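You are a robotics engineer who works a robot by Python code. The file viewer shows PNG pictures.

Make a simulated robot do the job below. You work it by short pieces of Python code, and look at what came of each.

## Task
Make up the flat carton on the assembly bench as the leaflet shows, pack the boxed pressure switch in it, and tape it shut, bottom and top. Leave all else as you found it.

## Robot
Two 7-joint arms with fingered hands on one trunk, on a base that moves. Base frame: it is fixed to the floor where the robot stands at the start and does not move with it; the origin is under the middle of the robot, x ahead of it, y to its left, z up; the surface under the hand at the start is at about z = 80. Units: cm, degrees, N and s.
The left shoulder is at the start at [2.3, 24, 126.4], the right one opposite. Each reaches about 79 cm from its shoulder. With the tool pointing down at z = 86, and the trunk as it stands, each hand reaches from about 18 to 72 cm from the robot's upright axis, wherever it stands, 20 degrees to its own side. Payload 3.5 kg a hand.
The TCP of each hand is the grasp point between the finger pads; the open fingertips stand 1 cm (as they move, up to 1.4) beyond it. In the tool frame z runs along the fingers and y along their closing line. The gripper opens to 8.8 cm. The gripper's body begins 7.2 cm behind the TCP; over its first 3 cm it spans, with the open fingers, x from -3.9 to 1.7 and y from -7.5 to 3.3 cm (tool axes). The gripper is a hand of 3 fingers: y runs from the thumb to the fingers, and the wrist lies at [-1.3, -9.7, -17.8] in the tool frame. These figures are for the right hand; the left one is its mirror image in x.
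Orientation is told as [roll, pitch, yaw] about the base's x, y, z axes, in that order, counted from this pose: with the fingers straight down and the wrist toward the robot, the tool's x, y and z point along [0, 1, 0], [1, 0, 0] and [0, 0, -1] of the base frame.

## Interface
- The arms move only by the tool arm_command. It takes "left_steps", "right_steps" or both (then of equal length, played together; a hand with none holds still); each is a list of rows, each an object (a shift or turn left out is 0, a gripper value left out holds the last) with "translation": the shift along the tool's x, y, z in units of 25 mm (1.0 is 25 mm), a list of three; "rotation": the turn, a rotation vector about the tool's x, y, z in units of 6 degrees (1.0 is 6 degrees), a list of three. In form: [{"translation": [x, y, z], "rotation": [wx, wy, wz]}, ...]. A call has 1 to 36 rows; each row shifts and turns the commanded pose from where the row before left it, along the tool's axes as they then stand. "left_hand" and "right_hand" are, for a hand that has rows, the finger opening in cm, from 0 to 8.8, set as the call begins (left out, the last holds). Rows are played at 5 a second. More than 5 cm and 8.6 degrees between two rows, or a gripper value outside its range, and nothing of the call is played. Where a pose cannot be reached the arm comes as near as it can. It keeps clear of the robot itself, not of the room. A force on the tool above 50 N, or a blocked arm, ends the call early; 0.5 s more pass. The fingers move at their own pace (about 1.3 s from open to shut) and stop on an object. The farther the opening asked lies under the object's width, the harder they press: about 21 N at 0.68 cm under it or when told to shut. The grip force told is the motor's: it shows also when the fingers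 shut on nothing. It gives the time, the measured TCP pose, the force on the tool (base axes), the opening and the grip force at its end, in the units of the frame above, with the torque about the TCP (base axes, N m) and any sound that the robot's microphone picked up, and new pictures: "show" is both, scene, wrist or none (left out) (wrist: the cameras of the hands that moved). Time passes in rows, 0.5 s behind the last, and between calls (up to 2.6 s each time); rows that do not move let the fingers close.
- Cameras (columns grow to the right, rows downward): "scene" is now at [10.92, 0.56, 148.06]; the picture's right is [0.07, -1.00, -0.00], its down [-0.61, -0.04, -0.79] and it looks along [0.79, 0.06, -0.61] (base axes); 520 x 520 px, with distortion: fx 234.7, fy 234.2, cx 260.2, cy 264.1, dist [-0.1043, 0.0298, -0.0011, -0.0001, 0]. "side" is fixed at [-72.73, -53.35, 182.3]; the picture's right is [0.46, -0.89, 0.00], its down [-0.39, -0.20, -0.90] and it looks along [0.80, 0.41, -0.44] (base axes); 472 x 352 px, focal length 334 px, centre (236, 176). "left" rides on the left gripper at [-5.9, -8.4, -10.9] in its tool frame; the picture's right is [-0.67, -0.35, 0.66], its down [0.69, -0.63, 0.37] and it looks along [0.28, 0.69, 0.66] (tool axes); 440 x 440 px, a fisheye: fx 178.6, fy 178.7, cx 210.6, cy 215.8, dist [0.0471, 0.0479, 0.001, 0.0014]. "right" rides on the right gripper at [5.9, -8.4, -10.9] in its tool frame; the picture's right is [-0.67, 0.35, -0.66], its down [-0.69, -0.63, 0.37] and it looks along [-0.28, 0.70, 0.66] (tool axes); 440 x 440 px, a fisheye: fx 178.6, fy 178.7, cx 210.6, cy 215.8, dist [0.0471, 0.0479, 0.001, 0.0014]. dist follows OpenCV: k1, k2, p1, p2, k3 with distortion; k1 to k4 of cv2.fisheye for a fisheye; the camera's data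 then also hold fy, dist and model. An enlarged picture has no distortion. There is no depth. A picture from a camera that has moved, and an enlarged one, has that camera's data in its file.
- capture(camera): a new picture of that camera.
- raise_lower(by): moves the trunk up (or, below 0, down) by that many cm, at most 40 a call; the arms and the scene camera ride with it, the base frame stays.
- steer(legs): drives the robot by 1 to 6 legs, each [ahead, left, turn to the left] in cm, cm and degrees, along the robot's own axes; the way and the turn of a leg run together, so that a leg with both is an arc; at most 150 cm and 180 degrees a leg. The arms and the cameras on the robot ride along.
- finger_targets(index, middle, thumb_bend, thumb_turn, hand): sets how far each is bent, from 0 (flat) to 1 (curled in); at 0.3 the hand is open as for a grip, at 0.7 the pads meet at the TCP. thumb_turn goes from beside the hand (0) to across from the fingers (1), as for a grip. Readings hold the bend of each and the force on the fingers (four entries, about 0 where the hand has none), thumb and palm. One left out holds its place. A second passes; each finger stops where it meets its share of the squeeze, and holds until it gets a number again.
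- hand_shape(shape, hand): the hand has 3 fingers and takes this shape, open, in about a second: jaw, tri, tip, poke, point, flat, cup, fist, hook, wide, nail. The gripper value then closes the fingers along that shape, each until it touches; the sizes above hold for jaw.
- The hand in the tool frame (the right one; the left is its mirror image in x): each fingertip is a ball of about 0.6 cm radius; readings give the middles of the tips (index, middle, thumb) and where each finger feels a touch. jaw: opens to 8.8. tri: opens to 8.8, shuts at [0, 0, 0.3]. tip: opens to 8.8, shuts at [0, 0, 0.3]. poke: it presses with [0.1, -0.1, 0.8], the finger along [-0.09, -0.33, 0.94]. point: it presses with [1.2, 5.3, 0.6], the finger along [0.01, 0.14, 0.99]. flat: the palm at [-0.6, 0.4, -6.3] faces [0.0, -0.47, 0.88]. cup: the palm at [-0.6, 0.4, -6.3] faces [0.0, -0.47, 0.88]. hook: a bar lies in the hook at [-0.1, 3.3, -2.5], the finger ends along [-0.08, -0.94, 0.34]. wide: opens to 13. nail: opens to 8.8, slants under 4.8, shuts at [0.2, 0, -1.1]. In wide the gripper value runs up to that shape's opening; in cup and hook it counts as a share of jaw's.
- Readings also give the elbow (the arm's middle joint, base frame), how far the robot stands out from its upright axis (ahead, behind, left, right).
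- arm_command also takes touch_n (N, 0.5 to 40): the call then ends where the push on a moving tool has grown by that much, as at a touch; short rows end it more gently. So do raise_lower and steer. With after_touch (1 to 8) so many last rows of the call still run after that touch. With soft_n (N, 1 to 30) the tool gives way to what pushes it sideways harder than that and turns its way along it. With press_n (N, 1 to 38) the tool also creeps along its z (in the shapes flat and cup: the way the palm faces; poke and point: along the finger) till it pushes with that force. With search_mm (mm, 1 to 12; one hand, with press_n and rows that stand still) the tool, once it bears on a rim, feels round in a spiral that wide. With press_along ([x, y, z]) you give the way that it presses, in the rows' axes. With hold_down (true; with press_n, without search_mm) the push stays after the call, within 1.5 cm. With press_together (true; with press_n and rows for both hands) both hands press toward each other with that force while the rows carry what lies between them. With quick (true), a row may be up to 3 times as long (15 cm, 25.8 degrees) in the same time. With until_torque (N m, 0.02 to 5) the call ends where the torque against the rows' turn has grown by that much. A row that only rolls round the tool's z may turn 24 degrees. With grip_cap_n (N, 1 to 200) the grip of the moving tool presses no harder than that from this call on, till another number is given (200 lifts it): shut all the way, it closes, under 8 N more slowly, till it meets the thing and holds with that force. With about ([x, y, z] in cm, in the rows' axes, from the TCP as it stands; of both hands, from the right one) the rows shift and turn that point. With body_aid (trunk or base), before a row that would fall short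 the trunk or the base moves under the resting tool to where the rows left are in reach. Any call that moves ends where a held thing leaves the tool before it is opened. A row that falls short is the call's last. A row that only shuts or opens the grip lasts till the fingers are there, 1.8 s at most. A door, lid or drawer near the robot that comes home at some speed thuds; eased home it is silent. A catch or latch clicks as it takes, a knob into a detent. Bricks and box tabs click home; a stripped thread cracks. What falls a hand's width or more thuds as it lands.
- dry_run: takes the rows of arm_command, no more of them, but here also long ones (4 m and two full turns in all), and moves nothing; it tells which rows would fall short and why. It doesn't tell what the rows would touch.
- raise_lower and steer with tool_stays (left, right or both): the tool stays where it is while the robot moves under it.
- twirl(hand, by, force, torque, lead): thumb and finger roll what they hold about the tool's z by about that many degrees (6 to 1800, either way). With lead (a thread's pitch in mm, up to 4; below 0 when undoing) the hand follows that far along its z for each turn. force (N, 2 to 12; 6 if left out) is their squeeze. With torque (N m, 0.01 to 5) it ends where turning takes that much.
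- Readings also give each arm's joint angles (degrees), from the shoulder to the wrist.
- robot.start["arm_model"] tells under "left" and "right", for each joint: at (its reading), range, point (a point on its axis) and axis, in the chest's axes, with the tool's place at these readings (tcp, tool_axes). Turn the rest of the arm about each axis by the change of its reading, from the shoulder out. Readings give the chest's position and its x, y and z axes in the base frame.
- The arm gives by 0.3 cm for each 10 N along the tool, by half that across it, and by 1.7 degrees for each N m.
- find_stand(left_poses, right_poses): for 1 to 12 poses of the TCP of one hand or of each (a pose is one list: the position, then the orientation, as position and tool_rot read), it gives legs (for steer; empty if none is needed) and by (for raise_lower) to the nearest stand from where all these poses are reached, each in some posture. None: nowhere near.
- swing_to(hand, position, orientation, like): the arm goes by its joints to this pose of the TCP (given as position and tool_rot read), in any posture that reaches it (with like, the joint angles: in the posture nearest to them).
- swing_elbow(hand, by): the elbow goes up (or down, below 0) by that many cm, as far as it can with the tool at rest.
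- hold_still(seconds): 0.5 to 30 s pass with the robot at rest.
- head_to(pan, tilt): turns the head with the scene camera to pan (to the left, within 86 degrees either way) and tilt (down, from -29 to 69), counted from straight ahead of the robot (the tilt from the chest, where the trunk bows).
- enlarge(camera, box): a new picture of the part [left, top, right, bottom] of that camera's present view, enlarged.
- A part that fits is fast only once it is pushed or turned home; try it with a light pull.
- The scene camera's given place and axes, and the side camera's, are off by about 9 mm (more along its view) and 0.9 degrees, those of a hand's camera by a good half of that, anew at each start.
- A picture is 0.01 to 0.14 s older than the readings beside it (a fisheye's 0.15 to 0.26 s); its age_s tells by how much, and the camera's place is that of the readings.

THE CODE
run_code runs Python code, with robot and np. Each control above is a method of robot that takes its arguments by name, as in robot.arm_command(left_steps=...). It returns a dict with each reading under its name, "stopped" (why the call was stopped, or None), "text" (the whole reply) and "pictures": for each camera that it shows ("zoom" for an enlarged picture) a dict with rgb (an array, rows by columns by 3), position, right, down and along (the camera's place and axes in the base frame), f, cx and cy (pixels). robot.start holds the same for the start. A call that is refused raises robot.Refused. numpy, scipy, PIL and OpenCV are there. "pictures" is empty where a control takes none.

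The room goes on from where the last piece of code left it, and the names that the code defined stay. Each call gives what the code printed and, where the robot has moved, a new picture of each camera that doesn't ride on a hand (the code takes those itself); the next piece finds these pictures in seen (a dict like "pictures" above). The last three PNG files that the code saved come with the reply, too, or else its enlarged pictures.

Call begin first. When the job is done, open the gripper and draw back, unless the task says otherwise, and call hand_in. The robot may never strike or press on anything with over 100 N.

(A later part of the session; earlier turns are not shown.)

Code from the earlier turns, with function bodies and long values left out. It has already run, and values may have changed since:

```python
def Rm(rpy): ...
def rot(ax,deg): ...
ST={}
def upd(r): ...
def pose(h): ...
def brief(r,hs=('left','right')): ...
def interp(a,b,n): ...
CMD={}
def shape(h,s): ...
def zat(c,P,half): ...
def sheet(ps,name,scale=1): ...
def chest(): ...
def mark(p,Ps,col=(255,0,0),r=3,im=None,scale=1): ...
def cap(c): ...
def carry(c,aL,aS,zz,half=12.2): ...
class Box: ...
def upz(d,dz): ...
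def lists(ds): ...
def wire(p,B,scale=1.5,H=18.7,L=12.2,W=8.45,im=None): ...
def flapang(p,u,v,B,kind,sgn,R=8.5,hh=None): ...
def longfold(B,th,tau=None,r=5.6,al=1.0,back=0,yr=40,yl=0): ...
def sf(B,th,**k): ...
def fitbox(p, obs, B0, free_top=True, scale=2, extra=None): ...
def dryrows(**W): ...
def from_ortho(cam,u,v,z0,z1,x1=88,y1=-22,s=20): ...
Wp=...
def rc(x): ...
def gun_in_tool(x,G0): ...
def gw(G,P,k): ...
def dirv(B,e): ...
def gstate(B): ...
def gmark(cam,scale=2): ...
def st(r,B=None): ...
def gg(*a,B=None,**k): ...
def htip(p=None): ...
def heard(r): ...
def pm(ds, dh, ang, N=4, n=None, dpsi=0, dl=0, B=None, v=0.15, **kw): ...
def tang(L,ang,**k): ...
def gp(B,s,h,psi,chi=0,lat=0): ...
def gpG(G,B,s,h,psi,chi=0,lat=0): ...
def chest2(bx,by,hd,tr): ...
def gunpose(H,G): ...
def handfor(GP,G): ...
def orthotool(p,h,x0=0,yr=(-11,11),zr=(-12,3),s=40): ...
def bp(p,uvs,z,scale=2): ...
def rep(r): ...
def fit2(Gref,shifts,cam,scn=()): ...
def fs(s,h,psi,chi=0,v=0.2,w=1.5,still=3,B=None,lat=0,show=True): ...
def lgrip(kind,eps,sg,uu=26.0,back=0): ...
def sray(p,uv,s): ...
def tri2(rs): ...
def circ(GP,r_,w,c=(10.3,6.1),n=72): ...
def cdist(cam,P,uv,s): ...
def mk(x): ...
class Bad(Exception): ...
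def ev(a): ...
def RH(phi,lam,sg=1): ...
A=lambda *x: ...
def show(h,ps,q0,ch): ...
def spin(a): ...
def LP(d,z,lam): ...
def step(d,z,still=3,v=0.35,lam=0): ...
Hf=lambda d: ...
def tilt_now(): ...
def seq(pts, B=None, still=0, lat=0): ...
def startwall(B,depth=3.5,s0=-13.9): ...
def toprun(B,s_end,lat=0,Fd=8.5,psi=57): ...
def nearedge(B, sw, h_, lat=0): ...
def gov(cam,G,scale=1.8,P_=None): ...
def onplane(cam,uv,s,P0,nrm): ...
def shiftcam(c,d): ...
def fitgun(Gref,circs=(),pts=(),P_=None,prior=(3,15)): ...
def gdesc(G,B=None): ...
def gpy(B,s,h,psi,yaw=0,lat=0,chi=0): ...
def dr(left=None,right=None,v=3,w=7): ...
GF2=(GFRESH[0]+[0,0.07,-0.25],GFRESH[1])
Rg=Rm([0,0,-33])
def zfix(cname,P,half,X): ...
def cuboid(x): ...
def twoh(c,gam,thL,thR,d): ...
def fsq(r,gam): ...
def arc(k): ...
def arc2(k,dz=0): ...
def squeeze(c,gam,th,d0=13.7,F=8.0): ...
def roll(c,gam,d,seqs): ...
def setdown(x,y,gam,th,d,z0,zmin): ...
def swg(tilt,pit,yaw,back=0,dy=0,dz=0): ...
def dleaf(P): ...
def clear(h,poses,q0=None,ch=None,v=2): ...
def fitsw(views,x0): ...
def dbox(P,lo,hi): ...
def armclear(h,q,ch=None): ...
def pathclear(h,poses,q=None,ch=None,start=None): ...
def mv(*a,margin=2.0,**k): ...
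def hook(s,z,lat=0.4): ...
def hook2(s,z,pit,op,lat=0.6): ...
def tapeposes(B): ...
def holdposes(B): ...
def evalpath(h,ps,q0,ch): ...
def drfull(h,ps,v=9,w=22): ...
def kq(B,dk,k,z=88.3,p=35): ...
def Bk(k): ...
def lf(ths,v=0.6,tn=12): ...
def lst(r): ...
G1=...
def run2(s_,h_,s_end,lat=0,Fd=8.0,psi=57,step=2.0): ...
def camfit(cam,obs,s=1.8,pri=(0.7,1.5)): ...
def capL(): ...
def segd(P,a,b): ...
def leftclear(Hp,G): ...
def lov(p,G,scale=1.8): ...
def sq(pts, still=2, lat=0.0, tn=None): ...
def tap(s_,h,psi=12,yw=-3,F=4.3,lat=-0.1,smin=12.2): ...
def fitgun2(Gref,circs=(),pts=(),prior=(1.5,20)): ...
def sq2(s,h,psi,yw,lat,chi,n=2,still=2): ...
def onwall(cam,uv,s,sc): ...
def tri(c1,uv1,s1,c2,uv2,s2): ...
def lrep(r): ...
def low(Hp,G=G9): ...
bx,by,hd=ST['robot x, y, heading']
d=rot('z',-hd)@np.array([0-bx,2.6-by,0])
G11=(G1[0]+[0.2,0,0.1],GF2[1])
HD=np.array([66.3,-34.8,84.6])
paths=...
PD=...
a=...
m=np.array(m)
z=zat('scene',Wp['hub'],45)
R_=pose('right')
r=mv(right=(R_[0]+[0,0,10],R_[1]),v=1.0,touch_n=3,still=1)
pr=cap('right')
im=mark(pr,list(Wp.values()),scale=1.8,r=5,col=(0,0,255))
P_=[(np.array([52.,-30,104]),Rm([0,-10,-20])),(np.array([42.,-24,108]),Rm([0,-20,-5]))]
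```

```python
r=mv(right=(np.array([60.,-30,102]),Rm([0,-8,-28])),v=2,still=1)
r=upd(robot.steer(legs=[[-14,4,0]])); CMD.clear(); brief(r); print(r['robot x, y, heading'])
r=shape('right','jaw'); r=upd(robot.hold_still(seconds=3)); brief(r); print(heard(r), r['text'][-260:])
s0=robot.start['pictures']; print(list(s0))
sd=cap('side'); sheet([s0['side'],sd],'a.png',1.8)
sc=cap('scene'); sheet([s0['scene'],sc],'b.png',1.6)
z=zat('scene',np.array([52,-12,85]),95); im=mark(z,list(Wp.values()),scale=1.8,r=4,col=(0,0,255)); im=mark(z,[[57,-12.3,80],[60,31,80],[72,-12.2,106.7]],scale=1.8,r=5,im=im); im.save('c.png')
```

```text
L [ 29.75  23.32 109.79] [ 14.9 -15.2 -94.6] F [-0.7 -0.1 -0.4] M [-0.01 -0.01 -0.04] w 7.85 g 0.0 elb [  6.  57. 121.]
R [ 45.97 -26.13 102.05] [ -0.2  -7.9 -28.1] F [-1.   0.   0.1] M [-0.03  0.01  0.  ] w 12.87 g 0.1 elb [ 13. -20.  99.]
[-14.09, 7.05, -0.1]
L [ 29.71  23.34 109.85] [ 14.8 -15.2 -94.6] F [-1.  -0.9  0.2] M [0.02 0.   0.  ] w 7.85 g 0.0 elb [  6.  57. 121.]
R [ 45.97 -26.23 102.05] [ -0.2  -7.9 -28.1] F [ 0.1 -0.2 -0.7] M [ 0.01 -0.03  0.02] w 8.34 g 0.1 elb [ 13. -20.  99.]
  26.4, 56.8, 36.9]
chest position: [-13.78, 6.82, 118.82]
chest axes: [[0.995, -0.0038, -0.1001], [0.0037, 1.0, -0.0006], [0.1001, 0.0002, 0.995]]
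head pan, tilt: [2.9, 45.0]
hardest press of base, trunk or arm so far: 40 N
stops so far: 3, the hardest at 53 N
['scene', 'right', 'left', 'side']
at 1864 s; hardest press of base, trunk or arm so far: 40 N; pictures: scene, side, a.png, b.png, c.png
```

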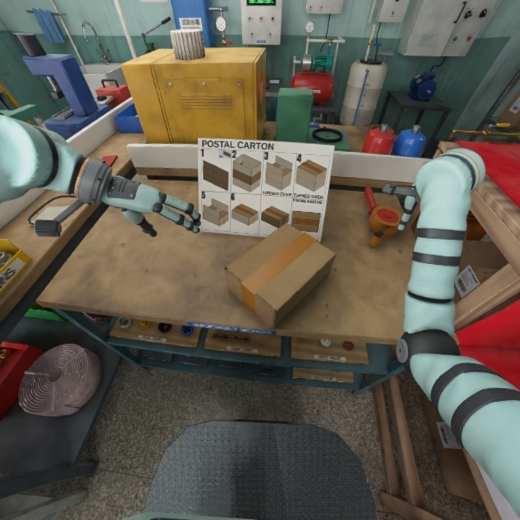

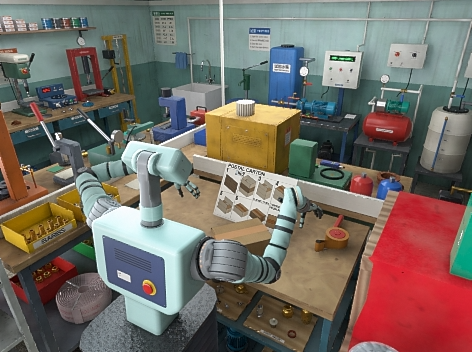

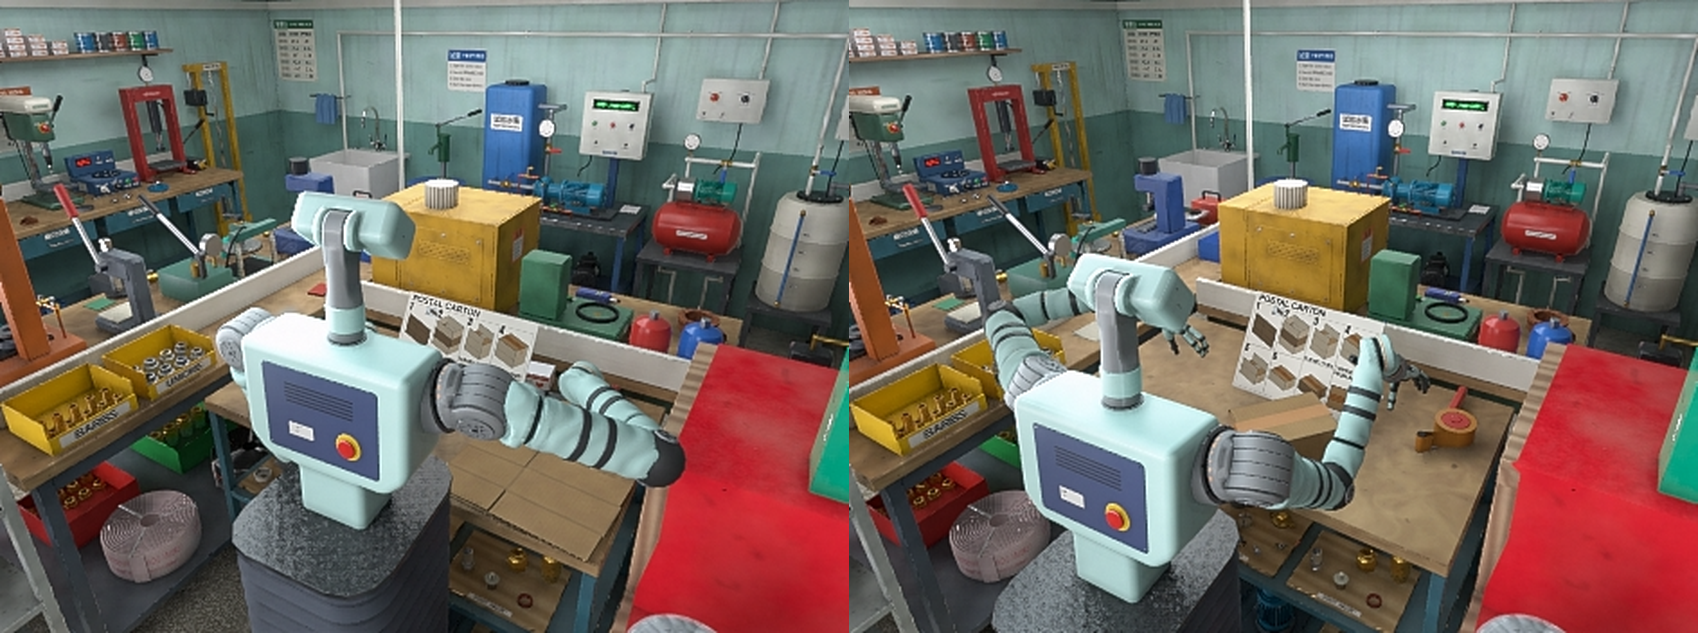

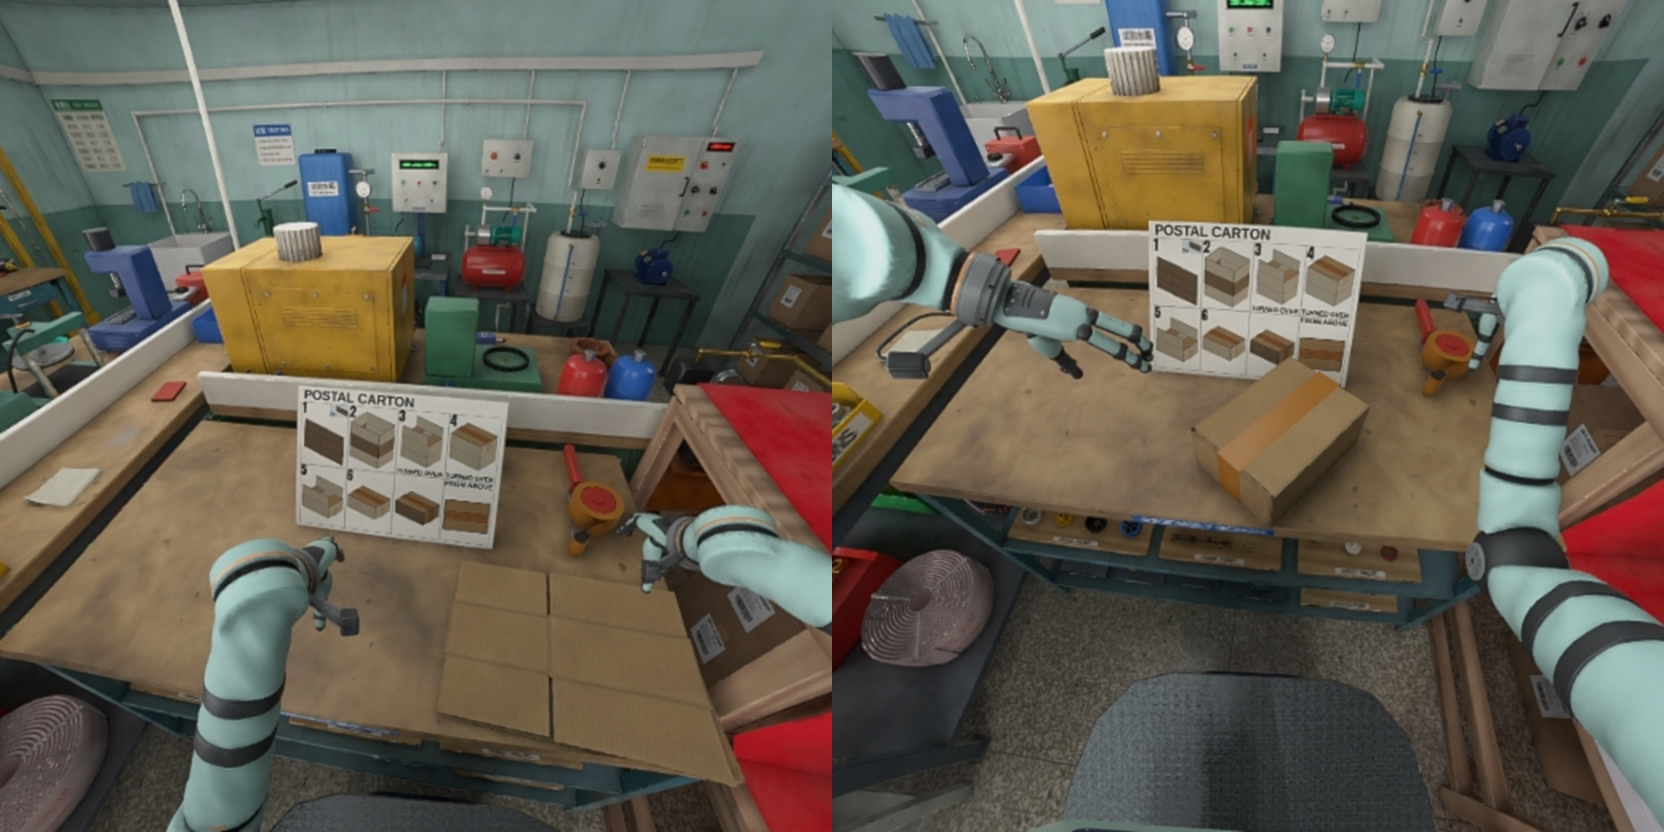

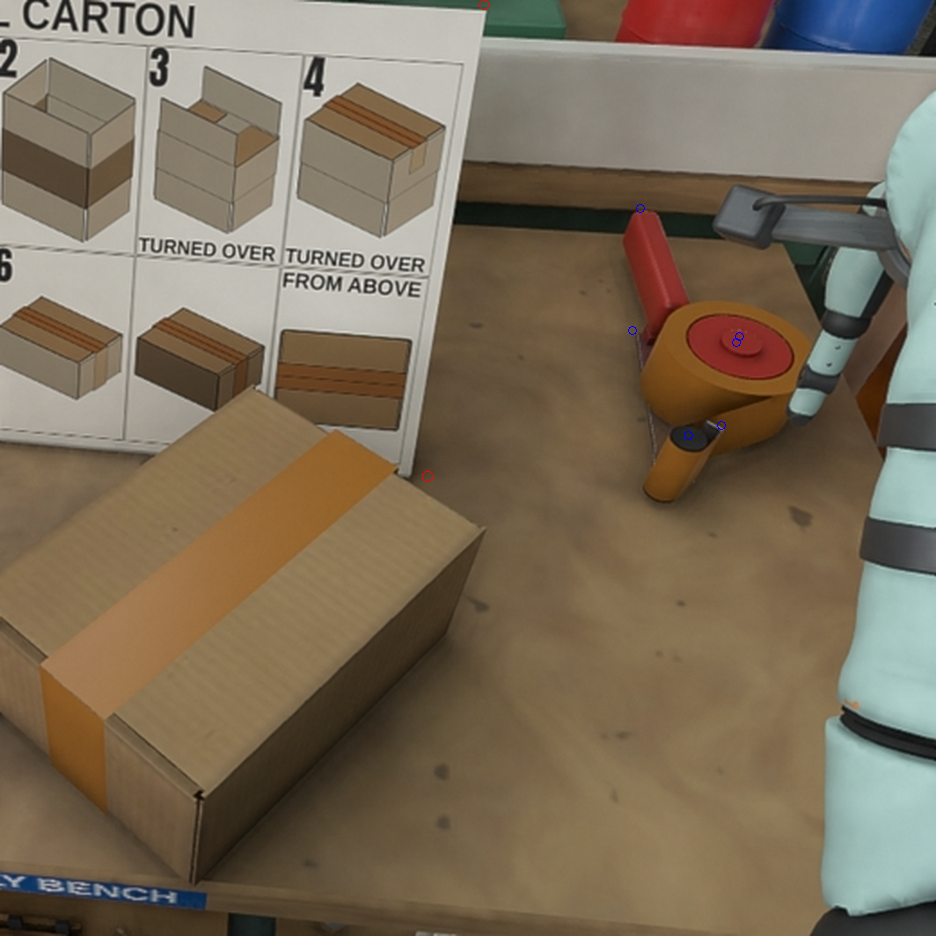

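Request:
hand_in()

```text
Handed in.
```

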